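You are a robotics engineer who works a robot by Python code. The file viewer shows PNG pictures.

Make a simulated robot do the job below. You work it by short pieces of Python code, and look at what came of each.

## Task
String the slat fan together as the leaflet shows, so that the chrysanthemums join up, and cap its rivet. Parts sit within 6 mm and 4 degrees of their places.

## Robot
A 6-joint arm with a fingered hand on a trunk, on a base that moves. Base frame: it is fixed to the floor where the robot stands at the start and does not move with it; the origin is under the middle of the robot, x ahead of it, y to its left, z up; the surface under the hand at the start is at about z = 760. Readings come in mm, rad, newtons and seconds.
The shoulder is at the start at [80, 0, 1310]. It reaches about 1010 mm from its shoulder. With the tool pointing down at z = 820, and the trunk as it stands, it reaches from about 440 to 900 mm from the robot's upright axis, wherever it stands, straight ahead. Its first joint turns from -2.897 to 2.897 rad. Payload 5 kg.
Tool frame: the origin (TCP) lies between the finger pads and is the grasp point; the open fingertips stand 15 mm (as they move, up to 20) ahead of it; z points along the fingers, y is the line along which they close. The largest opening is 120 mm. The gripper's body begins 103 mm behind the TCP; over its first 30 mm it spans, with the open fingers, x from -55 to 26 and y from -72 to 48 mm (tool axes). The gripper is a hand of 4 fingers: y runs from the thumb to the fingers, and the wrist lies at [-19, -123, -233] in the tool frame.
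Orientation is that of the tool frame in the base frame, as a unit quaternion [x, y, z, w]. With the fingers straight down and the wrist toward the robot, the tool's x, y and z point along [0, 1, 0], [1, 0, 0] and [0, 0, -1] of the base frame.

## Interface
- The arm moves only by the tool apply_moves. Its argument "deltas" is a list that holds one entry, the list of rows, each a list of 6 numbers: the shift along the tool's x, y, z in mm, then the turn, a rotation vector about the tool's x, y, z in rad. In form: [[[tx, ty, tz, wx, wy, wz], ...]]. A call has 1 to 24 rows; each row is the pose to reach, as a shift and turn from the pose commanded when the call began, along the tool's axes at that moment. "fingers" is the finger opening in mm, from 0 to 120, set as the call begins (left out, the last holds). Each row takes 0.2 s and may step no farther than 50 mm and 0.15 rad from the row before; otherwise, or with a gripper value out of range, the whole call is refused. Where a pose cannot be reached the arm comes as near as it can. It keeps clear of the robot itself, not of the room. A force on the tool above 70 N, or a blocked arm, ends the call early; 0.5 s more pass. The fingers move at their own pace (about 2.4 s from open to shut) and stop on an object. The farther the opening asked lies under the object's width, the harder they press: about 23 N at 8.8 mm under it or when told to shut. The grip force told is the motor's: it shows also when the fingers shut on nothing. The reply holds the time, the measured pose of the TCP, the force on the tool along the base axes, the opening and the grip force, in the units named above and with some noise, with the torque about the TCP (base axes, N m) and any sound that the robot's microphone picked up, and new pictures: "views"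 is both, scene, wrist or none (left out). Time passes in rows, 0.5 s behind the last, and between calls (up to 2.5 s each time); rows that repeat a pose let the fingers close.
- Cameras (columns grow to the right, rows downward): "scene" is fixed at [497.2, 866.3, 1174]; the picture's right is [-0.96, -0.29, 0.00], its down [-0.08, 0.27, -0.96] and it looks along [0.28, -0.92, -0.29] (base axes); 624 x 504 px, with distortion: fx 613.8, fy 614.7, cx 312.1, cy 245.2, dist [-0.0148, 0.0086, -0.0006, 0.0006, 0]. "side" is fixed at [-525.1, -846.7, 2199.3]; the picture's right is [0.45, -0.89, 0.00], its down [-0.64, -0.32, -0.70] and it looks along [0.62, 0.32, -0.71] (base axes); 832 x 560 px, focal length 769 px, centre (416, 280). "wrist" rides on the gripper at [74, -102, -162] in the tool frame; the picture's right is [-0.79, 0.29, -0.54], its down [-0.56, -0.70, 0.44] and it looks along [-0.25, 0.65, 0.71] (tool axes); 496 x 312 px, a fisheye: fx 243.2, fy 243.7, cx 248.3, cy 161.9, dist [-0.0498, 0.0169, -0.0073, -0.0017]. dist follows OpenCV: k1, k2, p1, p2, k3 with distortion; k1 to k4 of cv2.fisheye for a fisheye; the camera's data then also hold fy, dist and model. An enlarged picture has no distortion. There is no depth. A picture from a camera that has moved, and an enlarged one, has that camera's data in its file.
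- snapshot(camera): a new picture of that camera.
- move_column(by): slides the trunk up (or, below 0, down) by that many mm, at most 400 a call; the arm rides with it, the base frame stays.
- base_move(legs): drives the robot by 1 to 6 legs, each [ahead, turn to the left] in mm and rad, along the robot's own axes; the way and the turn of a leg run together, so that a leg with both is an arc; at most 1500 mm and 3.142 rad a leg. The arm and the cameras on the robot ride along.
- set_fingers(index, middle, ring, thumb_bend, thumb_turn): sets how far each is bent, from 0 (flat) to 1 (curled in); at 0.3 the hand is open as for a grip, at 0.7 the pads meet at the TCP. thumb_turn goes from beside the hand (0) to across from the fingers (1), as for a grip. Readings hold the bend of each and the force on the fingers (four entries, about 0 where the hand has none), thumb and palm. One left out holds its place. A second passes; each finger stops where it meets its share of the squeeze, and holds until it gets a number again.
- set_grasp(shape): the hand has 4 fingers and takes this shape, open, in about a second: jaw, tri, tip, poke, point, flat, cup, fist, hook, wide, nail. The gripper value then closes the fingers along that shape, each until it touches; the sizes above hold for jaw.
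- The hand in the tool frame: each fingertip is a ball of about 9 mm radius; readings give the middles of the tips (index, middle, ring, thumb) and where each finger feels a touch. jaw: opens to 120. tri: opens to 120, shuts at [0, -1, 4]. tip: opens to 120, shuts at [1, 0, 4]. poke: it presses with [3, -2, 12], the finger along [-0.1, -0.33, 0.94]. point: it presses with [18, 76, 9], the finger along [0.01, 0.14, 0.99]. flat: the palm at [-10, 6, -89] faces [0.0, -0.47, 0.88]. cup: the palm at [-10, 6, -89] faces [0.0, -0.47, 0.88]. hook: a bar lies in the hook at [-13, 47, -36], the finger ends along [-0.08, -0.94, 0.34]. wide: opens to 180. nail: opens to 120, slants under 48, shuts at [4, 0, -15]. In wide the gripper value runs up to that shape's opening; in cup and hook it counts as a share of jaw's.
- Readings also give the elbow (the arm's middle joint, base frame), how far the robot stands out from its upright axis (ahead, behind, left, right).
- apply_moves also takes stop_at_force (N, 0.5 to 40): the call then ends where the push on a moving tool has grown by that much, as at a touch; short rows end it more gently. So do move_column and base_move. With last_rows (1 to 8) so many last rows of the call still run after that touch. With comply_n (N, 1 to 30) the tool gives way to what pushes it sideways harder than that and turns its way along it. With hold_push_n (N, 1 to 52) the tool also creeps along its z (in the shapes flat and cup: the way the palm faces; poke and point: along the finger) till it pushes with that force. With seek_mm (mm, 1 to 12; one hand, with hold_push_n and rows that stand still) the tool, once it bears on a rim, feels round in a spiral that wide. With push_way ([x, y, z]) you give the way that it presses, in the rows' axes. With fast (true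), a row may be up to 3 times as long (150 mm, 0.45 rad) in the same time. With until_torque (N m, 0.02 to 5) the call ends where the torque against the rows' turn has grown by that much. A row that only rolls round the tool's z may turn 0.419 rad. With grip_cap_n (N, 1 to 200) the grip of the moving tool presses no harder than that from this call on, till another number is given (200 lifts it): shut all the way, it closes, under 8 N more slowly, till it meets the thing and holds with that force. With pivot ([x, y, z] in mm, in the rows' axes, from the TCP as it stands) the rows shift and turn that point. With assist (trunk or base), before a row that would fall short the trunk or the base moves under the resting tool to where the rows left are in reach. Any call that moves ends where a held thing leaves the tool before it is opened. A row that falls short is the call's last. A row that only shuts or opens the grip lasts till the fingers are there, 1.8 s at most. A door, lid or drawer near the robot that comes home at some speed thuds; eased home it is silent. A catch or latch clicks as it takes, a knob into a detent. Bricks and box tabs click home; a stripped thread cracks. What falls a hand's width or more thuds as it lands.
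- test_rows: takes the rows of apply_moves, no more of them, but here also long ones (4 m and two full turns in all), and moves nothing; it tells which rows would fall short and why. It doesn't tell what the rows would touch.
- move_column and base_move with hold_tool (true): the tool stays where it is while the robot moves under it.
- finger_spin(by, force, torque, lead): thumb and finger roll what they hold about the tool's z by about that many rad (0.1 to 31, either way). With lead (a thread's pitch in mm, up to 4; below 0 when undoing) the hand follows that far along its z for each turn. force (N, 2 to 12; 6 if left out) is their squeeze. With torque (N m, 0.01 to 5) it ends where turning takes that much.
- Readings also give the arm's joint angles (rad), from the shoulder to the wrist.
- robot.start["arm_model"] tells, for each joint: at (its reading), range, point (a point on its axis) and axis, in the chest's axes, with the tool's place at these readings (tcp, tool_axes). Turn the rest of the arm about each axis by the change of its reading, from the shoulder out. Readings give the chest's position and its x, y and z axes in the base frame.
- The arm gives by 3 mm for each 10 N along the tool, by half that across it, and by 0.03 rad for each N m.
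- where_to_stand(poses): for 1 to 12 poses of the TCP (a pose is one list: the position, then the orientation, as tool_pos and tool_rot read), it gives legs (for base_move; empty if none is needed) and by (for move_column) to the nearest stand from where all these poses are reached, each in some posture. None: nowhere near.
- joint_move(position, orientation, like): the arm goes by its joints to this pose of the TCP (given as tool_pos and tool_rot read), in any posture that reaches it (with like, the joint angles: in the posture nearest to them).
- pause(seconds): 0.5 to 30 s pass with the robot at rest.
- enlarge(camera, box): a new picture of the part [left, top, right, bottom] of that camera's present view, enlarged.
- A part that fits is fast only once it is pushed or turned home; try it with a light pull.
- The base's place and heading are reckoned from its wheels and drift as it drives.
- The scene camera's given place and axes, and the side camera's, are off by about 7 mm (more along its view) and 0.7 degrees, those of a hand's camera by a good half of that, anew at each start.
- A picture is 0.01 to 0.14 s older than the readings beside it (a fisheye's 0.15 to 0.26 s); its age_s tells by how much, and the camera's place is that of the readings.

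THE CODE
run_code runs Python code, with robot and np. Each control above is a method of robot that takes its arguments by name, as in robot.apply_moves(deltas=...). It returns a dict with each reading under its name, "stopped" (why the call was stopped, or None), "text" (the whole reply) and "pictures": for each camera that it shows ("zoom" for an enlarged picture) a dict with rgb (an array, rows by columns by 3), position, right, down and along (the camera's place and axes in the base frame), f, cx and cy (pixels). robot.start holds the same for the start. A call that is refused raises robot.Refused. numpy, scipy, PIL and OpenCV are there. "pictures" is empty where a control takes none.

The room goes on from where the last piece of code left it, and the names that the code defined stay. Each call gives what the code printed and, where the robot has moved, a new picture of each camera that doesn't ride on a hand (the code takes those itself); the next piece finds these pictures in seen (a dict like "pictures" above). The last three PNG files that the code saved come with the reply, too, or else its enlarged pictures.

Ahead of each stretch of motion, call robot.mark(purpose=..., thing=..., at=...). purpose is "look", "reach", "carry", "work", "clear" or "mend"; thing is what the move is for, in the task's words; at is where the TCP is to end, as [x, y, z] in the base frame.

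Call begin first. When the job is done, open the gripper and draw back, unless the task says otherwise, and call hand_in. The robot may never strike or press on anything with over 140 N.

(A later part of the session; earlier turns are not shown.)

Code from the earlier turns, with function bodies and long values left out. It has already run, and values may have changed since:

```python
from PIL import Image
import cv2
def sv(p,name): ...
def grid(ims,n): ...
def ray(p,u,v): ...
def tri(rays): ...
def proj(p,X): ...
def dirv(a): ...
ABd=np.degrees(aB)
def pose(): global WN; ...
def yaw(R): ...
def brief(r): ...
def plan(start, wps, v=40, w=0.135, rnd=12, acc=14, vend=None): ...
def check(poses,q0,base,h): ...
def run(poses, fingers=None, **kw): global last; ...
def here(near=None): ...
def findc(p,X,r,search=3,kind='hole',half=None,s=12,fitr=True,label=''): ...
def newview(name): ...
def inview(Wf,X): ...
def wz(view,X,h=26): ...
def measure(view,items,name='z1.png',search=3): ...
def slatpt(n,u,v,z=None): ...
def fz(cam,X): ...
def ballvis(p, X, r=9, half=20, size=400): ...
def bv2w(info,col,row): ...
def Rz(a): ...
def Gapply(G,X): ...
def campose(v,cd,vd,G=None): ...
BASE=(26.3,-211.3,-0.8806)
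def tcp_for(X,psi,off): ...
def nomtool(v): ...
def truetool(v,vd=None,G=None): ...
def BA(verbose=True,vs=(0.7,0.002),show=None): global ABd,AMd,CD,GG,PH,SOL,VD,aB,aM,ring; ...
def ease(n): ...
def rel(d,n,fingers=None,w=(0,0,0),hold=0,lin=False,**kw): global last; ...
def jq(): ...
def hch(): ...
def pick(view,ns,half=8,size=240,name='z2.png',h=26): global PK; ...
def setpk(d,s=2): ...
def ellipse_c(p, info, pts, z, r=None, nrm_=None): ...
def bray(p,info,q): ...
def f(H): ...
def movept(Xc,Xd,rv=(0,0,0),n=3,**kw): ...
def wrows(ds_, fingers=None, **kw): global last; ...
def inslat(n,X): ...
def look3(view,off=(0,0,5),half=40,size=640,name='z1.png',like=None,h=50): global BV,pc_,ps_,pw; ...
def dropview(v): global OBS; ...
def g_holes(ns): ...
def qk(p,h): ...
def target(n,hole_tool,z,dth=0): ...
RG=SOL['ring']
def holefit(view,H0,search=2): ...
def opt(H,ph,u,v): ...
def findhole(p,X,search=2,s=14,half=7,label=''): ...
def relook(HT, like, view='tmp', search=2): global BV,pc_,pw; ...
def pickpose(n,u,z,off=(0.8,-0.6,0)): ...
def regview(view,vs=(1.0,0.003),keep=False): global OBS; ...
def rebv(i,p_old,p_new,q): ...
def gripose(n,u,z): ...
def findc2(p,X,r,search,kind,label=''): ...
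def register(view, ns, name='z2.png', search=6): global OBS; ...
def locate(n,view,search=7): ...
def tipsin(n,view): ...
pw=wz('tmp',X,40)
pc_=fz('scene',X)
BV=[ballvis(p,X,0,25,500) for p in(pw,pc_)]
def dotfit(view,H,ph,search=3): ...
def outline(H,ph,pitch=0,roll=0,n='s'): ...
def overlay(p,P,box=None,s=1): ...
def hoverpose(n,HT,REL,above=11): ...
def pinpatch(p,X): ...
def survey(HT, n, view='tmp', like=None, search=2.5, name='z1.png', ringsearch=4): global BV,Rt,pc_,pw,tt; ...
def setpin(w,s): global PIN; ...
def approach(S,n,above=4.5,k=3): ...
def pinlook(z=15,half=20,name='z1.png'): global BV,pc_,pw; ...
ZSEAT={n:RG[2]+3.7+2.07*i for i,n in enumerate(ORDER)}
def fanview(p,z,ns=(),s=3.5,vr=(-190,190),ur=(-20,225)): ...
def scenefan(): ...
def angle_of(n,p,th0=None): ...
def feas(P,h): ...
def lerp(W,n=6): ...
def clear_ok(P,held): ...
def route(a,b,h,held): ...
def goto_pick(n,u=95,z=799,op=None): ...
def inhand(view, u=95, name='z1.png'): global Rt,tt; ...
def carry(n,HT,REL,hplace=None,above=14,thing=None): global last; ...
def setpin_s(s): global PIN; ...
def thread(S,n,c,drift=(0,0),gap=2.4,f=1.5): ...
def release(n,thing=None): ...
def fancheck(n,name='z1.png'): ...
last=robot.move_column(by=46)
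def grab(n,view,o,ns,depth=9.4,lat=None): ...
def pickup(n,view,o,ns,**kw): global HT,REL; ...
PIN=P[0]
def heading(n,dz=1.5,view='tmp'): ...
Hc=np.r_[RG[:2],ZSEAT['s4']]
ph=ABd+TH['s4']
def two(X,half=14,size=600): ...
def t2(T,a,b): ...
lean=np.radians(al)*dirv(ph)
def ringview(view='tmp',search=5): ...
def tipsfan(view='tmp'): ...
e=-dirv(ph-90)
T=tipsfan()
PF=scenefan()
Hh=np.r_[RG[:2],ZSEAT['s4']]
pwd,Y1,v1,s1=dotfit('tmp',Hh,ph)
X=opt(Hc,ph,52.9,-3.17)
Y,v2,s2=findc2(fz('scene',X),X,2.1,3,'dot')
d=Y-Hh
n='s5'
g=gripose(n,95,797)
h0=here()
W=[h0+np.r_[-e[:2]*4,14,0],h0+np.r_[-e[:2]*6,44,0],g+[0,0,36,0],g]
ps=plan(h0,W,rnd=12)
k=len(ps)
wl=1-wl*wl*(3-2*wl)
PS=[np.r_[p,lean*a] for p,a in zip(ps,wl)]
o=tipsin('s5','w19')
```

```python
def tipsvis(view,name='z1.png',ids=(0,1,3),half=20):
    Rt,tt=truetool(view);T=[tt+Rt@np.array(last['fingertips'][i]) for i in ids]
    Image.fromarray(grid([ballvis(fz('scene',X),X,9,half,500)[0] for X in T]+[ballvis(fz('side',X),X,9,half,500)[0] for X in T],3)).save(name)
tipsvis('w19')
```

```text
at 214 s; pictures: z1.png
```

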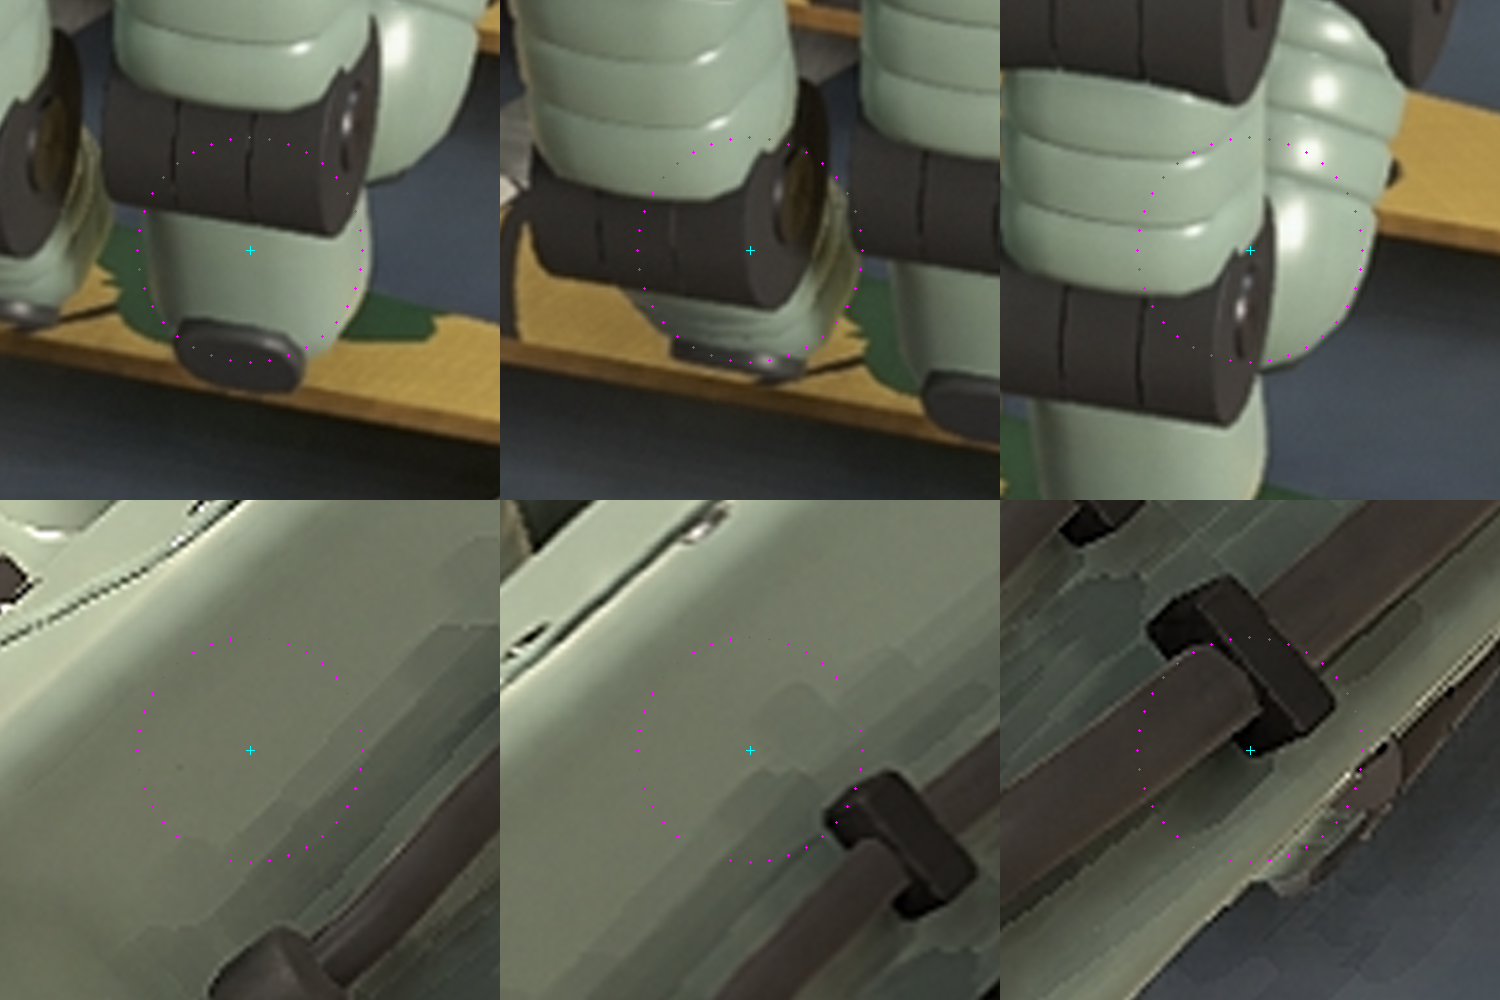

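```python
ok=pickup('s5','w19',o,['s5','s8'],depth=9.1)
print(last['finger forces'],last['fingertips'])
```

```text
t 214.9 stop None pos [584.6, -300.6, 788.0] F [1.0, 0.5, -0.1] w 28.8 gf 0.0 q [-0.581  0.323  1.323  0.648 -1.613 -1.51 ] chest [27.5, -211.1, 1407.3]
   at [ 582.996 -299.421  788.09 ] moved [ 1.032  0.466 -8.458] yaw 71.38 tilt [0.291 0.059] None [0.0, 0.0, 0.0, 0.1, 0.0, 0.0]
None
w19 reg [ 0.762 -0.737 -0.757 -1.706 -1.068 -0.186] res max 0.1
w19 reg [ 0.75  -0.874 -1.069 -0.519 -0.74  -0.167] res max 0.9
tips u,v,z [[83.2, -22.9, 3.9], [104.8, -24.0, 4.0], [95.9, 23.5, 4.3]] beyond edge [10.8  9.5 10. ] yaw rel 3.2 tcp z over top 8.2
t 216.8 stop None pos [584.6, -300.3, 789.9] F [0.1, 0.0, 2.7] w 15.8 gf 9.5 q [-0.583  0.323  1.328  0.648 -1.616 -1.506] chest [27.1, -211.1, 1407.3]
   at [ 583.883 -298.686  791.537] moved [0.887 0.736 3.448] yaw 71.40 tilt [0.399 0.099] [-0.04, 0.13, 3.36] [0.0, 5.8, 0.1, 0.0, 5.4, 0.0]
[[10.7, 12.3, 3.3], [-11.2, 15.7, 4.5], [-33.3, -6.7, -75.2], [0.9, -15.3, 1.5]] [None, [-10.8, 13.1, 13.0], None, [-5.1, -16.3, 12.1]]
grip ok False
[0.0, 5.8, 0.1, 0.0, 5.4, 0.0] [[10.7, 12.3, 3.3], [-11.2, 15.7, 4.5], [-33.3, -6.7, -75.2], [0.9, -15.3, 1.5]]
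at 217 s; pictures: scene, side, z2.png
```

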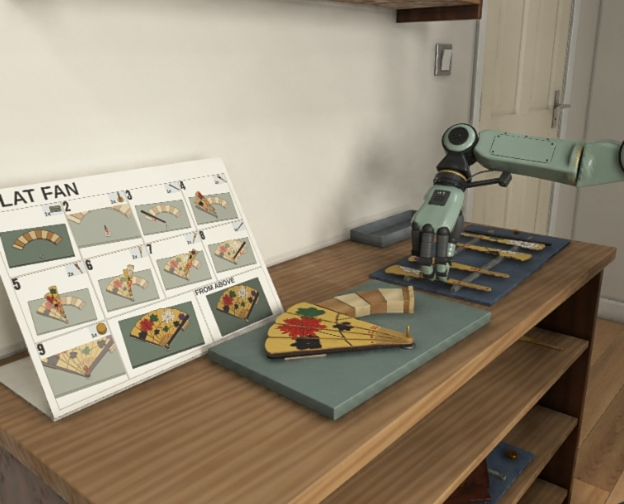

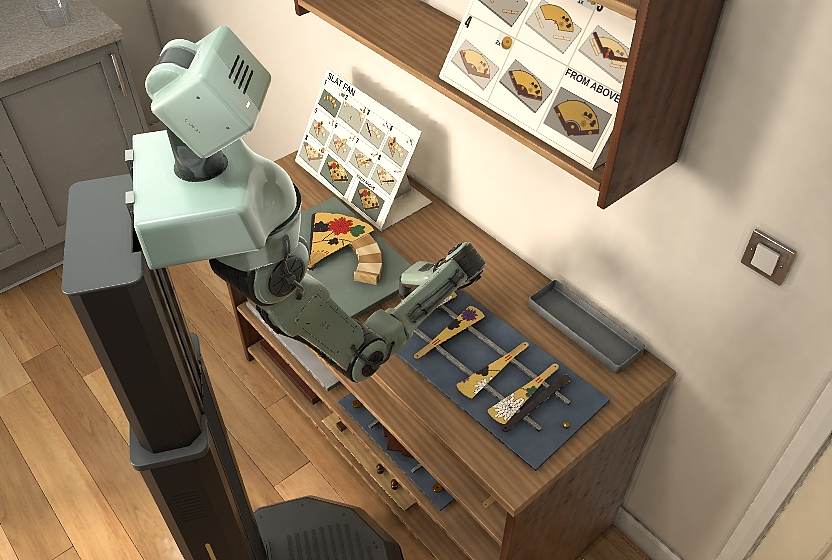

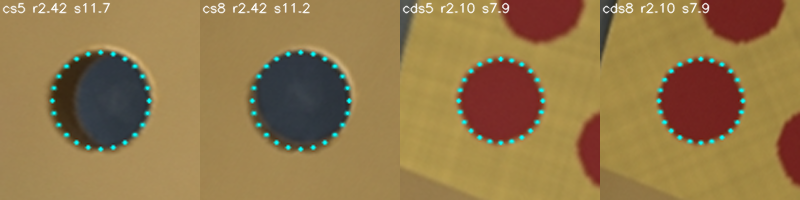

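```python
register('w20',['s8']);
VD['w20']=VD['w19'].copy()
Rt,tt=truetool('w20');X=tt+Rt@[0,0,10]
Image.fromarray(grid([ballvis(fz('scene',X),X,0,35,800)[0],ballvis(wz('w20',X,50),X,0,40,800)[0]],2)).save('z1.png')
vs=locate('s5','w20',4);Image.fromarray(grid(vs,2)).save('z2.png')
o=tipsin('s5','w20')
r=robot.snapshot(camera='scene')
```

```text
w20 reg [ 0.582 -1.369 -0.179 -1.87  -0.924  0.195] res max 0.1
w20 reg [ 0.323 -1.223 -2.141 -1.775 -0.555 -0.176] res max 0.4
s5 moved [-0.274 -1.751  0.   ] turn 0.86 dist 53.39 11.8 8.1 ok
tips u,v,z [[84.4, -13.5, 8.3], [106.1, -17.8, 7.3], [95.3, 13.7, 10.1]] beyond edge [1.3 3.1 0.2] yaw rel 2.4 tcp z over top 11.6
at 217 s; pictures: z1.png, z2.png
```

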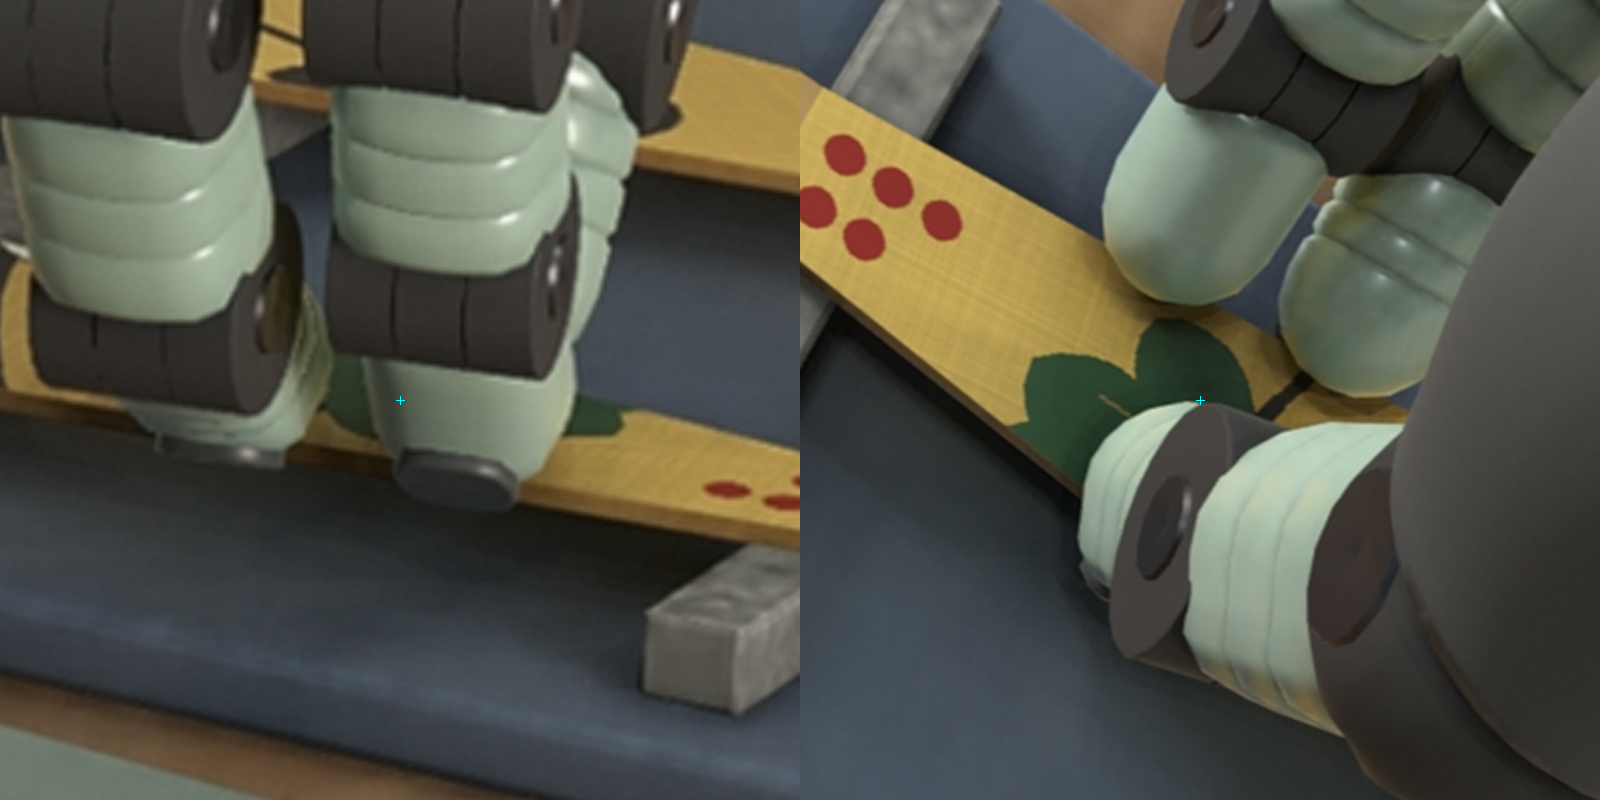

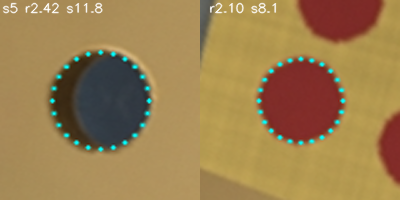

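```python
b=hoverpose('s5',[94,3,12],3,14)
robot.mark(purpose='carry',thing='slat 5',at=[float(b[0]),float(b[1]),float(ZSEAT['s5']+14)])
wrows([(0,0,1.5),(0,0,3.5),(0,0,5),(0,0,5)]);print(last.get('touch'),last['fingertips'])
dropview('w21');newview('w21');VD['w21']=VD['w19'].copy()
Rt,tt=truetool('w21');X=tt+Rt@[0,0,10]
Image.fromarray(grid([ballvis(fz('scene',X),X,0,35,800)[0],ballvis(wz('w21',X,50),X,0,40,800)[0]],2)).save('z1.png')
```

```text
t 217.8 stop None pos [585.5, -301.1, 792.8] F [0.1, 0.6, -0.7] w 15.8 gf 8.7 q [-0.581  0.323  1.335  0.648 -1.625 -1.501] chest [27.4, -211.1, 1407.3]
   at [ 584.293 -299.247  793.666] moved [ 0.41  -0.562  2.128] yaw 71.36 tilt [0.244 0.029] None [0.0, 3.7, 0.1, 0.0, 4.1, 0.0]
[None, [-10.5, 12.6, 14.0], None, [-6.1, -14.6, 13.3]] [[10.7, 12.3, 3.3], [-11.0, 16.0, 5.0], [-32.6, -4.9, -77.4], [0.8, -15.1, 1.6]]
at 218 s; pictures: scene, side, z1.png
```

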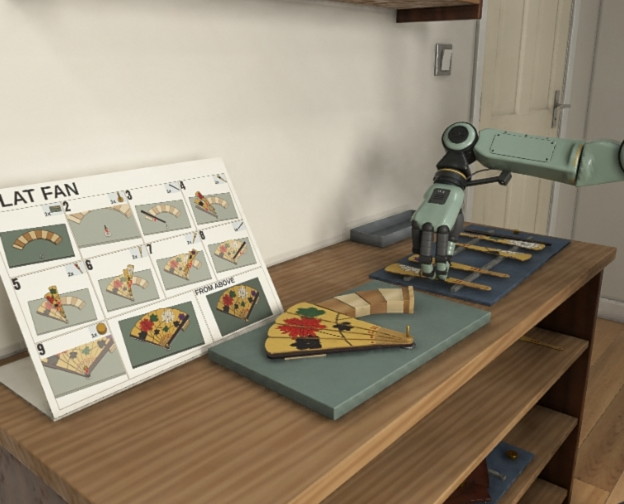

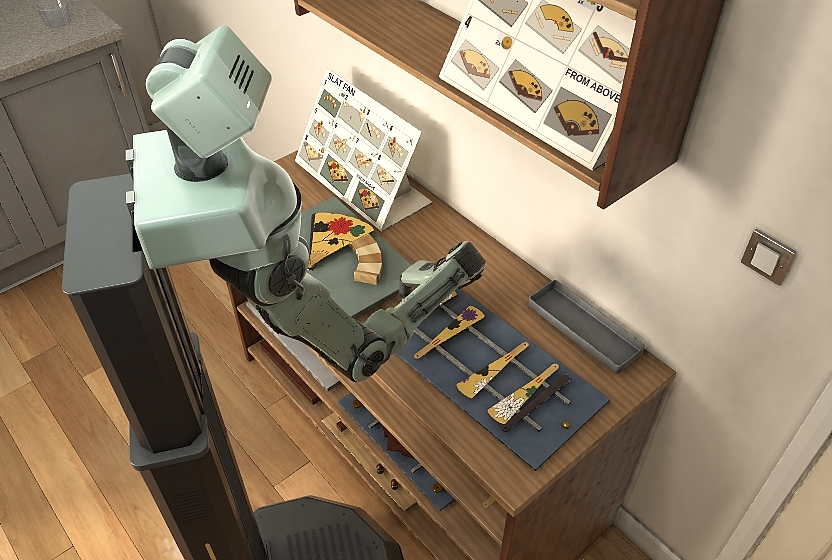

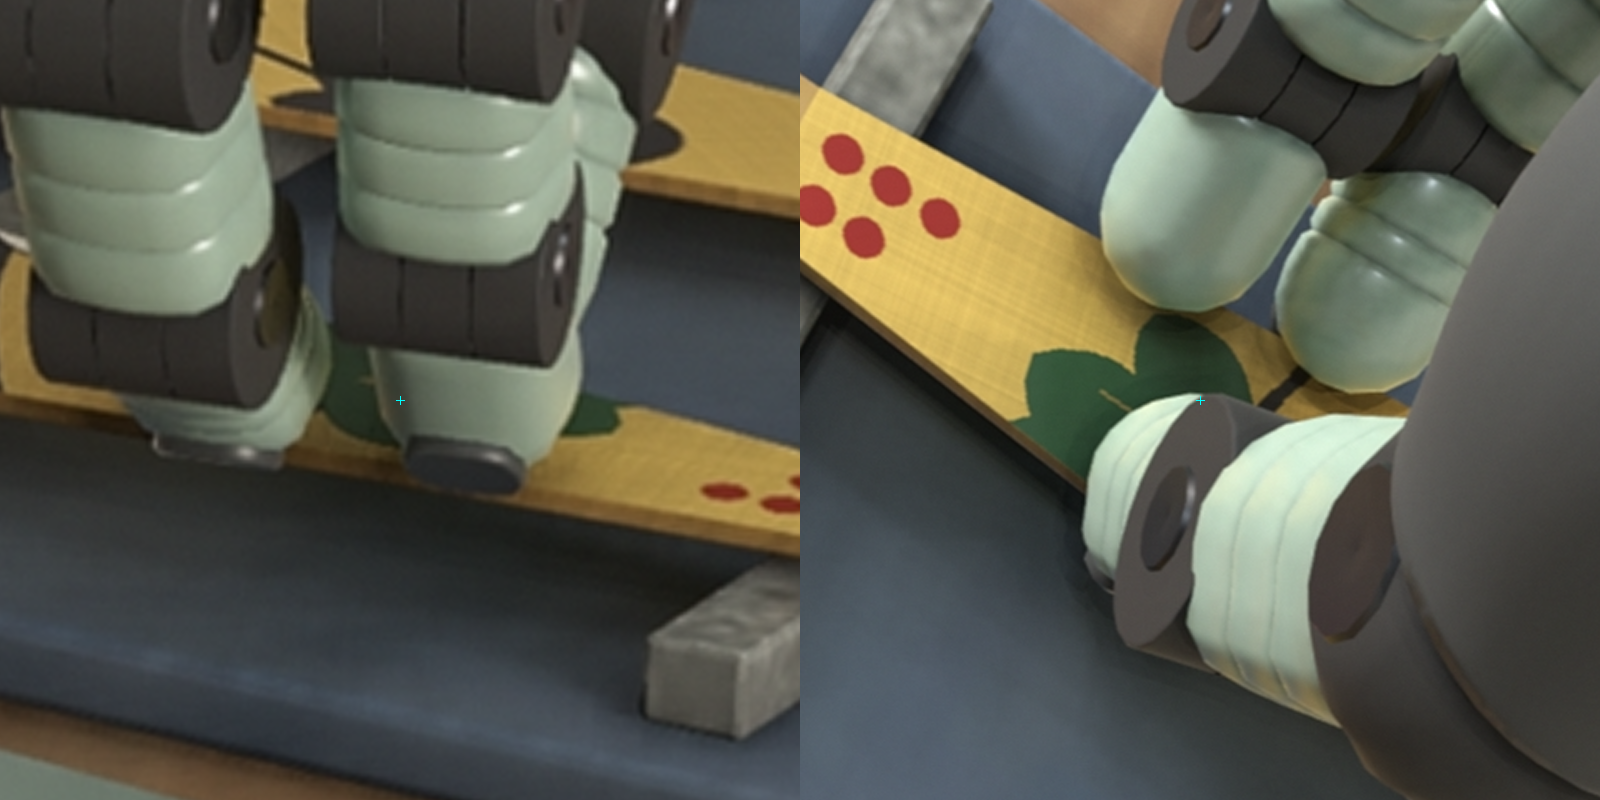

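```python
wrows([(0,0,4),(0,0,11),(0,0,17),(0,0,20)]);print(last.get('touch'),last['fingertips'])
HT,REL=inhand('w19');R,t=pose();sv(fz('scene',t+[0,0,-10]),'z3.png')
```

```text
t 219.0 stop None pos [584.4, -300.8, 813.3] F [0.2, 0.2, -0.4] w 15.8 gf 8.6 q [-0.581  0.323  1.395  0.651 -1.672 -1.464] chest [27.4, -211.1, 1407.3]
   at [ 583.933 -299.562  812.648] moved [-0.36  -0.315 18.982] yaw 71.39 tilt [0.203 0.074] None [0.1, 3.7, 0.1, 0.0, 4.1, 0.0]
[None, [-11.0, 13.3, 14.3], None, [-6.0, -14.3, 12.5]] [[10.7, 12.3, 3.3], [-11.3, 16.1, 5.2], [-32.6, -4.9, -77.4], [0.8, -15.1, 1.6]]
in hand [94.872  3.781 11.599] rel 2.82 dist 52.84 11.2 7.9
at 219 s; pictures: scene, side, z1.png, z3.png
```

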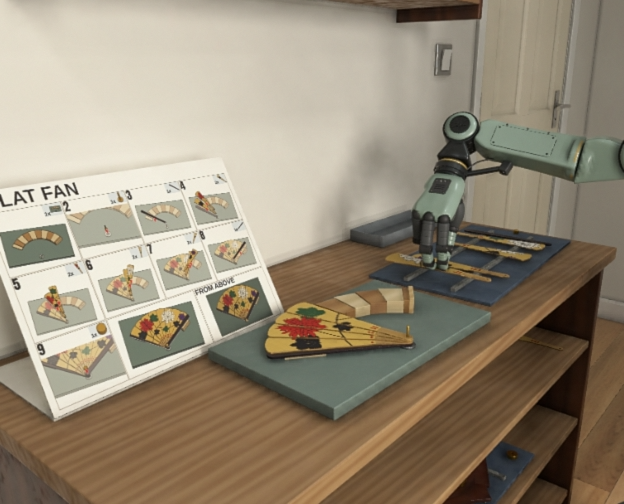

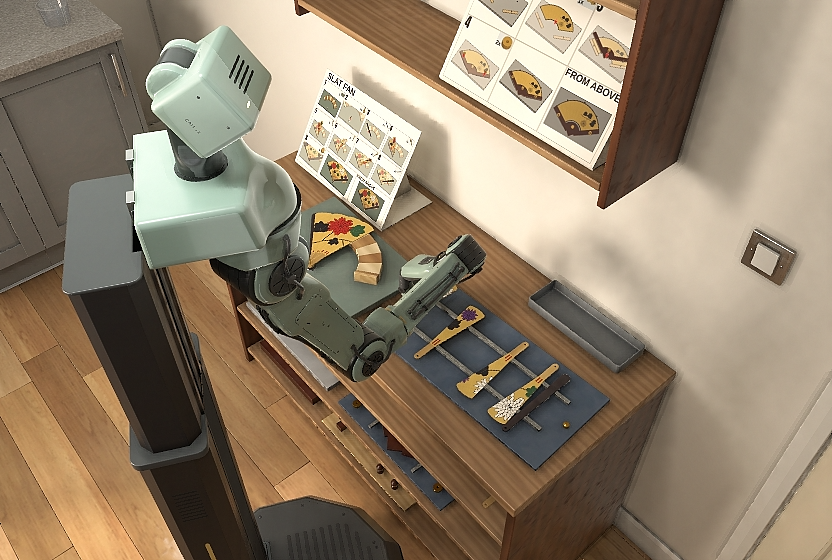

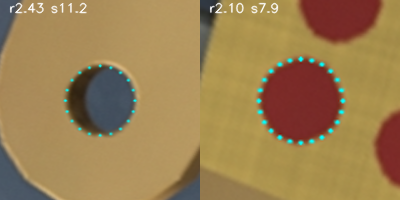

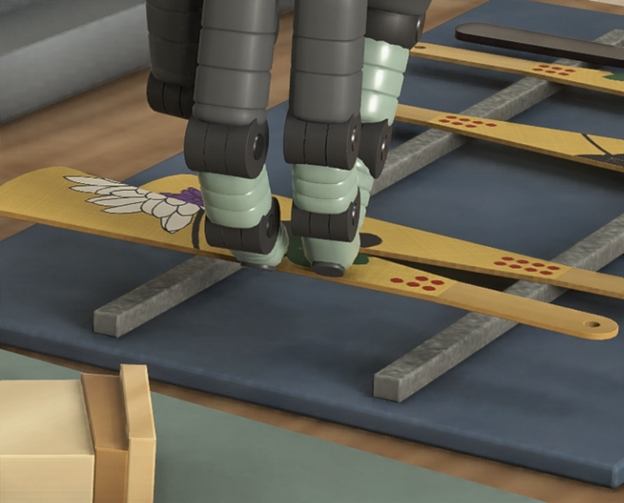

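```python
carry('s5',HT,REL,None,above=13)
S=survey(HT,'s5',search=3.5,ringsearch=5)
```

```text
hover [689.48  -29.787 838.488  60.114] [0.93 1.24] [0.82 1.15]
via []
12 {'margin': np.float64(0.34), 'elbow': np.float64(1.14), 'err': np.float64(0.0), 'q': array([-1.1  ,  0.532,  0.   ,  1.139,  0.489, -1.24 , -0.888])}
Traceback (most recent call last):
  File "code122", line 1, in <module>
    carry('s5',HT,REL,None,above=13)
    ~~~~~^^^^^^^^^^^^^^^^^^^^^^^^^^^
  File "code88", line 8, in carry
    assert c['margin']>0 and c['err']<1e-3 and clear_ok(ps[2:-2],True)
           ^^^^^^^^^^^^^^^^^^^^^^^^^^^^^^^^^^^^^^^^^^^^^^^^^^^^^^^^^^^
AssertionError
at 219 s; pictures: none, as the robot has not moved
```

```python
def carry2(n,HT,REL,above=13,thing=None,zc=846,v=34):
    g=hoverpose(n,HT,REL,above);h0=here()
    a=np.r_[h0[:2]+(g[:2]-h0[:2])*0.06,max(zc-6,h0[2]),h0[3]];b=g+[0,0,10,0]
    via=route(a,b,hch(),True);print('hover',g,'via',via)
    ps=plan(h0,[a]+via+[b,g],rnd=14,v=v,w=0.12,acc=9);c=check(ps,jq(),BASE,hch());print(len(ps),c)
    assert c['margin']>0 and c['err']<1e-3 and clear_ok(ps[2:-2],True)
    robot.mark(purpose='carry',thing=thing or 'slat '+n[1],at=[float(g[0]),float(g[1]),float(ZSEAT[n]+14)])
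    run(ps);print(last.get('touch'),last['finger forces'])
carry2('s5',HT,REL,13)
S=survey(HT,'s5',search=3.5,ringsearch=5)
```

```text
hover [689.48  -29.787 838.488  60.114] via []
13 {'margin': np.float64(0.31), 'elbow': np.float64(1.14), 'err': np.float64(0.0), 'q': array([-1.1  ,  0.532,  0.   ,  1.139,  0.489, -1.24 , -0.888])}
t 222.0 stop None pos [689.9, -31.9, 838.5] F [-0.1, -0.2, 0.8] w 15.8 gf 9.1 q [-1.096  0.532  1.136  0.496 -1.241 -0.888] chest [27.5, -211.2, 1407.3]
   at [690.02  -30.153 838.945] yaw 59.82 tilt [-0.142  0.379]
[None, [-9.7, 13.4, 13.5], None, [-6.2, -15.3, 13.0]] [0.1, 3.7, 0.1, 0.0, 3.8, 0.0]
ring shift [ 0.015 -2.155] 6.8 | hole-pin [-0.177 -3.371 16.226] miss 0.75 | in tool [95.045  2.15   9.361] | theta -5.76 dist 52.73
at 222 s; pictures: scene, side, z1.png
```

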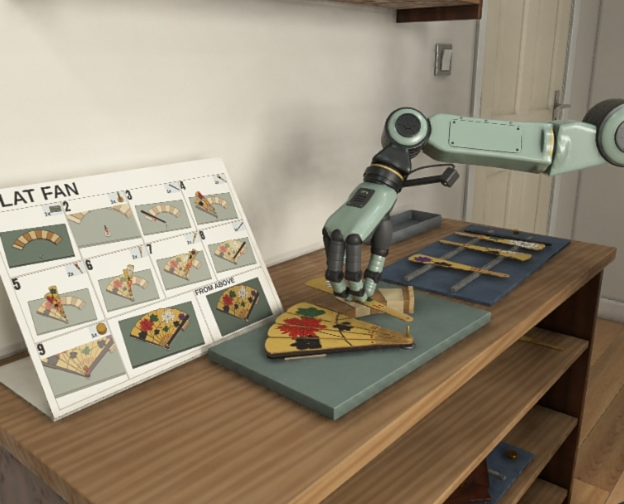

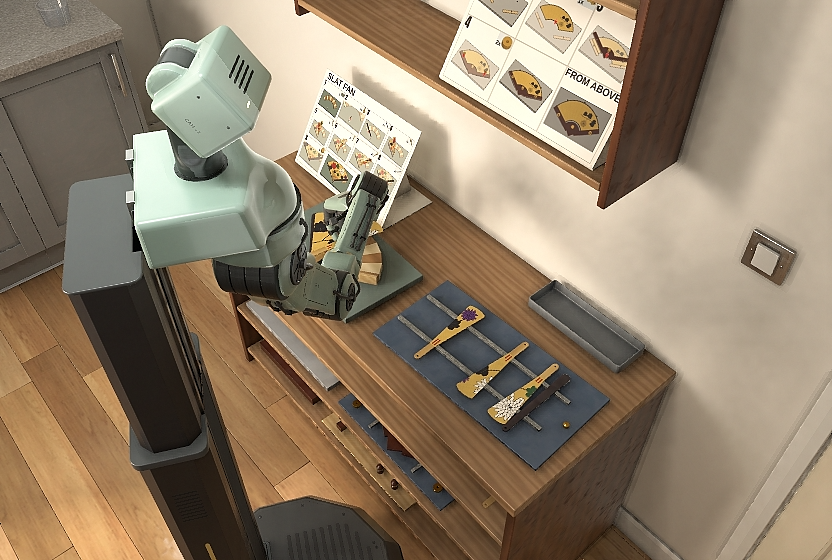

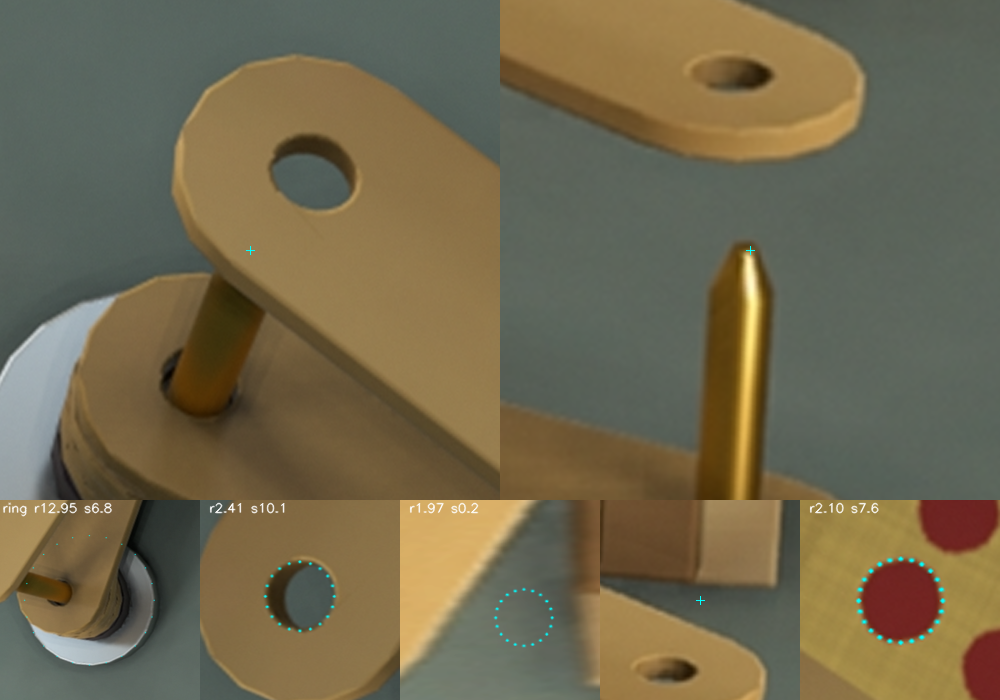

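```python
def sethole(w,s):
    X,e=tri([bray(pw,BV[0][1],w),bray(pc_,BV[1][1],s)]);print('hole-pin',X-PIN,'miss %.2f'%e[0],'in tool',Rt.T@(X-tt));return Rt.T@(X-tt)
HT=sethole((315,172),(231,73))
S=survey(HT,'s5',search=1.5)
R,t=pose();sv(fz('scene',t+[0,0,-10]),'z3.png')
```

```text
hole-pin [ 1.805 -0.426 11.139] miss 0.10 in tool [94.785  5.668 14.463]
ring shift [ 0.015 -2.155] 6.6 | hole-pin [ 1.581 -0.321 11.133] miss 0.10 | in tool [95.031  5.648 14.47 ] | theta -6.32 dist 53.56
at 222 s; pictures: z1.png, z3.png
```

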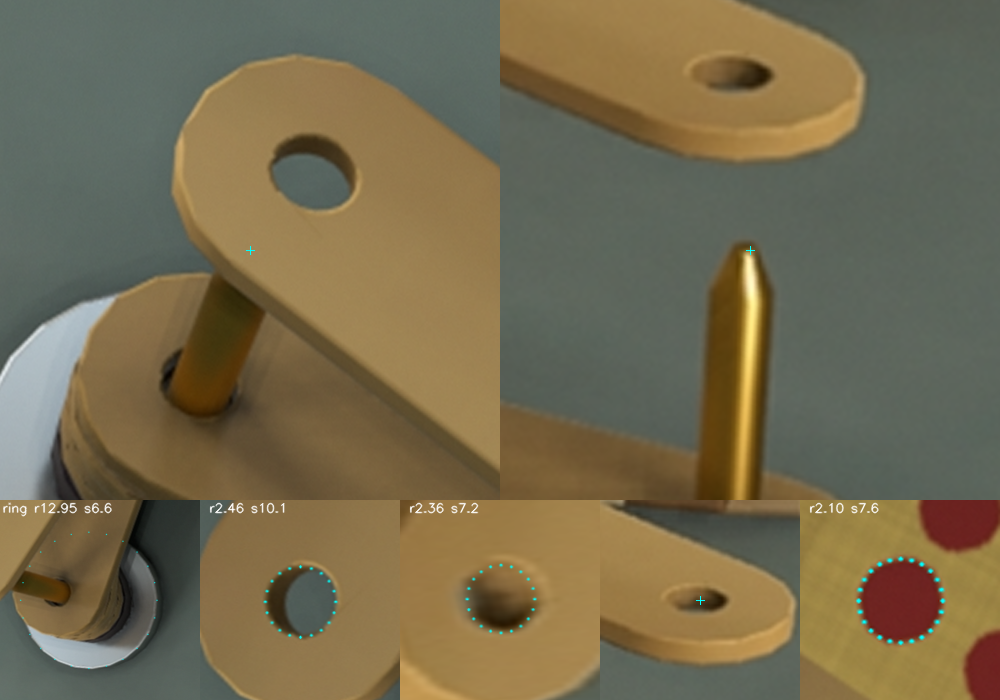

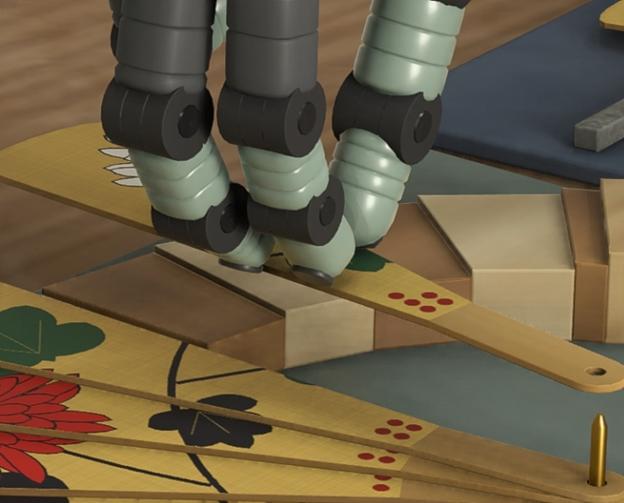

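```python
def dot3(S,view='tmp',name='z2.png'):
    H=S['H'];Rt,tt=truetool(view);ph=yaw(Rt)-90-REL
    Tz=np.mean([x[2] for x in last['touch'] if x is not None])-0.8 if last.get('touch') else S['HT'][2]
    D=opt(H,ph,52.9,-3.17)+[0,0,(S['HT'][2]-Tz)*0.5]
    pw_=wz(view,D,26);ps_=fz('scene',D)
    for it in range(3):
        Y1,v1,s1=findc2(pw_,D,2.1,(2.5,.6,.5)[it],'dot');Y2,v2,s2=findc2(ps_,Y1 if it==0 else D,2.1,(2.5,.8,.5)[it],'dot')
        D,e=tri([ray(pw_,*proj(pw_,Y1)[0]),ray(ps_,*proj(ps_,Y2)[0])])
    d=D-H;th=((np.degrees(np.arctan2(d[1],d[0]))-3.43-ABd+180)%360)-180
    pit=np.degrees(np.arcsin(d[2]/np.linalg.norm(d)))
    print('dot3: theta %.2f pitch %.2f dist %.2f miss %.2f'%(th,pit,np.linalg.norm(d),e[0]),round(s1,1),round(s2,1))
    Image.fromarray(grid([v1,v2,ballvis(ps_,D,0,10,200)[0]],3)).save(name)
    if abs(np.linalg.norm(d)-53)<0.6: S['th']=th;S['pitch']=pit
    return th
dot3(S)
```

```text
dot3: theta -6.86 pitch 0.96 dist 53.46 miss 0.05 7.3 5.9
at 222 s; pictures: z2.png
```

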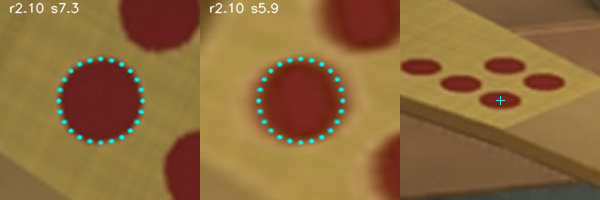

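```python
PIN=PIN+[0.33,0.0,0.15]
approach(S,'s5',above=5.5)
print(last.get('touch'),last['finger forces'])
S=survey(S['HT'],'s5',search=2);dot3(S)
```

```text
t 222.9 stop None pos [689.8, -28.6, 832.9] F [-0.9, -0.8, -0.1] w 15.8 gf 9.5 q [-1.103  0.541  1.108  0.497 -1.232 -0.915] chest [27.7, -211.0, 1407.3]
   at [689.798 -27.635 832.317] yaw 61.06 tilt [-0.138 -0.21 ]
[None, [-10.3, 13.1, 14.0], None, [-5.4, -14.7, 12.5]] [0.0, 3.7, 0.0, 0.0, 3.9, 0.0]
ring shift [0.649 0.353] 5.5 | hole-pin [-0.256  1.884  5.389] miss 0.44 | in tool [95.273  4.42  12.902] | theta -4.58 dist 53.59
dot3: theta -5.60 pitch 1.34 dist 53.08 miss 0.36 7.7 6.1
at 223 s; pictures: scene, side, z1.png, z2.png
```

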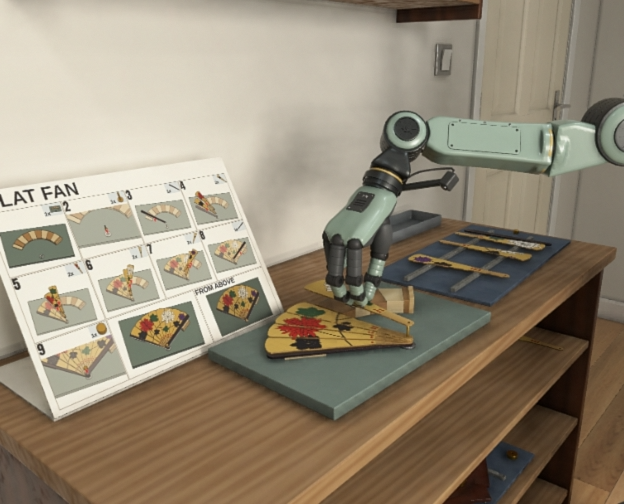

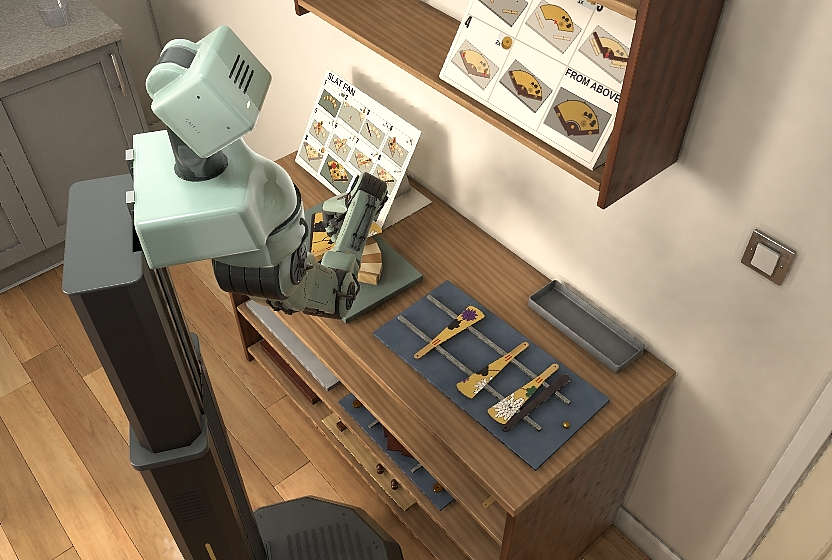

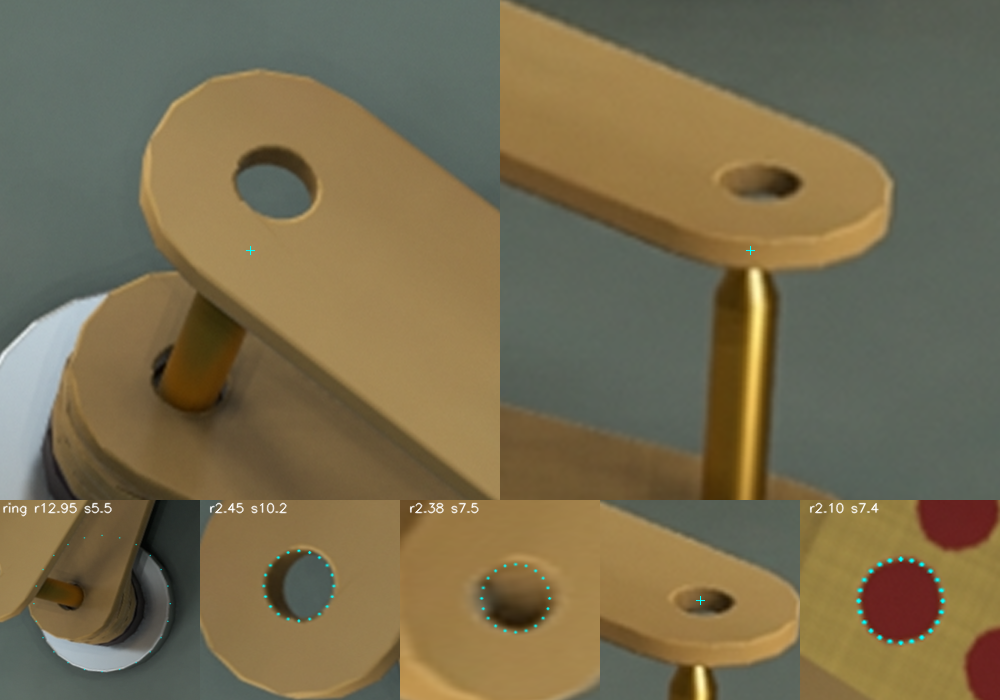

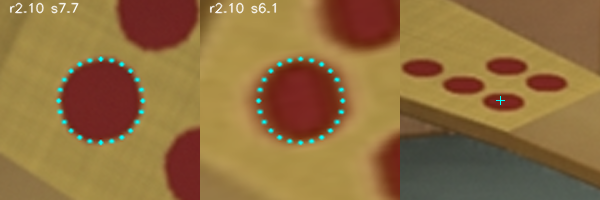

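```python
def ringbig(view='tmp',name='z1.png'):
    p=wz(view,RG,30);im,info=ballvis(p,RG+[0,0,8],0,22,1000)
    X,e1,e2,k,size=info;o=np.array(p['position']);d=np.cross(e1,e2)
    def px(Q):
        Qp=o+(Q-o)*((X-o)@d)/((Q-o)@d);return (size/2+k*(Qp-X)@e1,size/2+k*(Qp-X)@e2)
    for a in np.linspace(0,360,72,endpoint=False):
        u,v=px(RG+12.95*dirv(a));cv2.circle(im,(int(u),int(v)),1,(0,255,255),-1)
    for z in (ZSEAT['s4'],805,811):
        for a in np.linspace(0,360,24,endpoint=False):
            c=np.r_[(RG+(PIN-RG)*(z-RG[2])/30)[:2],z];u,v=px(c+2*dirv(a));cv2.circle(im,(int(u),int(v)),1,(255,0,255),-1)
    Image.fromarray(im).save(name)
ringbig()
```

```text
at 223 s; pictures: z1.png
```

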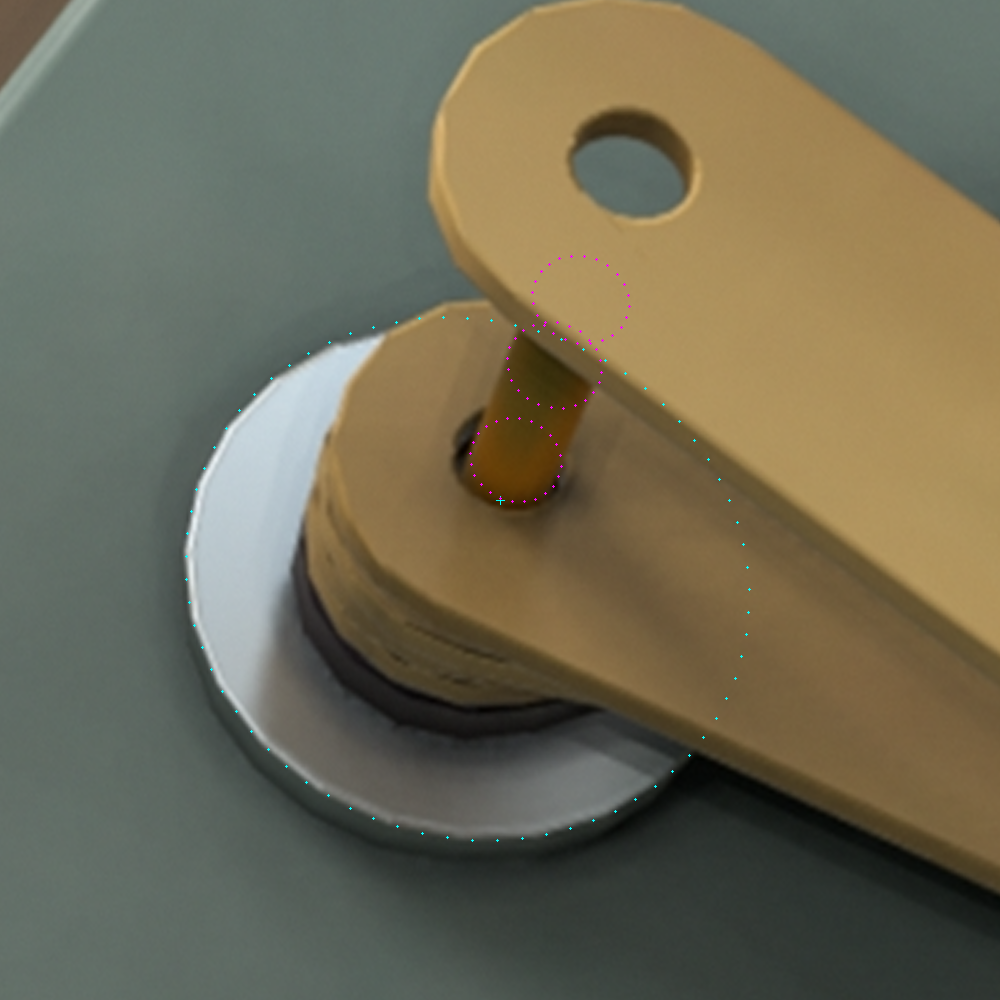

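```python
wrows([(0.15,-1.0,-1.2),(0.2,-1.5,-2.2)],stop_at_force=1.5)
S=survey(S['HT'],'s5',search=2);dot3(S)
```

```text
t 223.8 stop None pos [690.7, -32.0, 830.9] F [0.2, 0.3, -0.2] w 15.8 gf 8.9 q [-1.098  0.541  1.101  0.499 -1.229 -0.922] chest [27.6, -211.0, 1407.3]
   at [690.132 -30.469 832.062] moved [ 0.334 -2.834 -0.255] yaw 61.09 tilt [-0.115 -0.209] None [0.0, 3.7, 0.1, 0.0, 3.8, 0.0]
ring shift [ 0.216 -1.248] 6.8 | hole-pin [ 0.397 -1.571  3.377] miss 0.04 | in tool [95.09   5.698 14.623] | theta -4.83 dist 53.70
dot3: theta -5.65 pitch 1.31 dist 53.42 miss 0.11 7.8 6.0
at 224 s; pictures: scene, side, z1.png, z2.png
```

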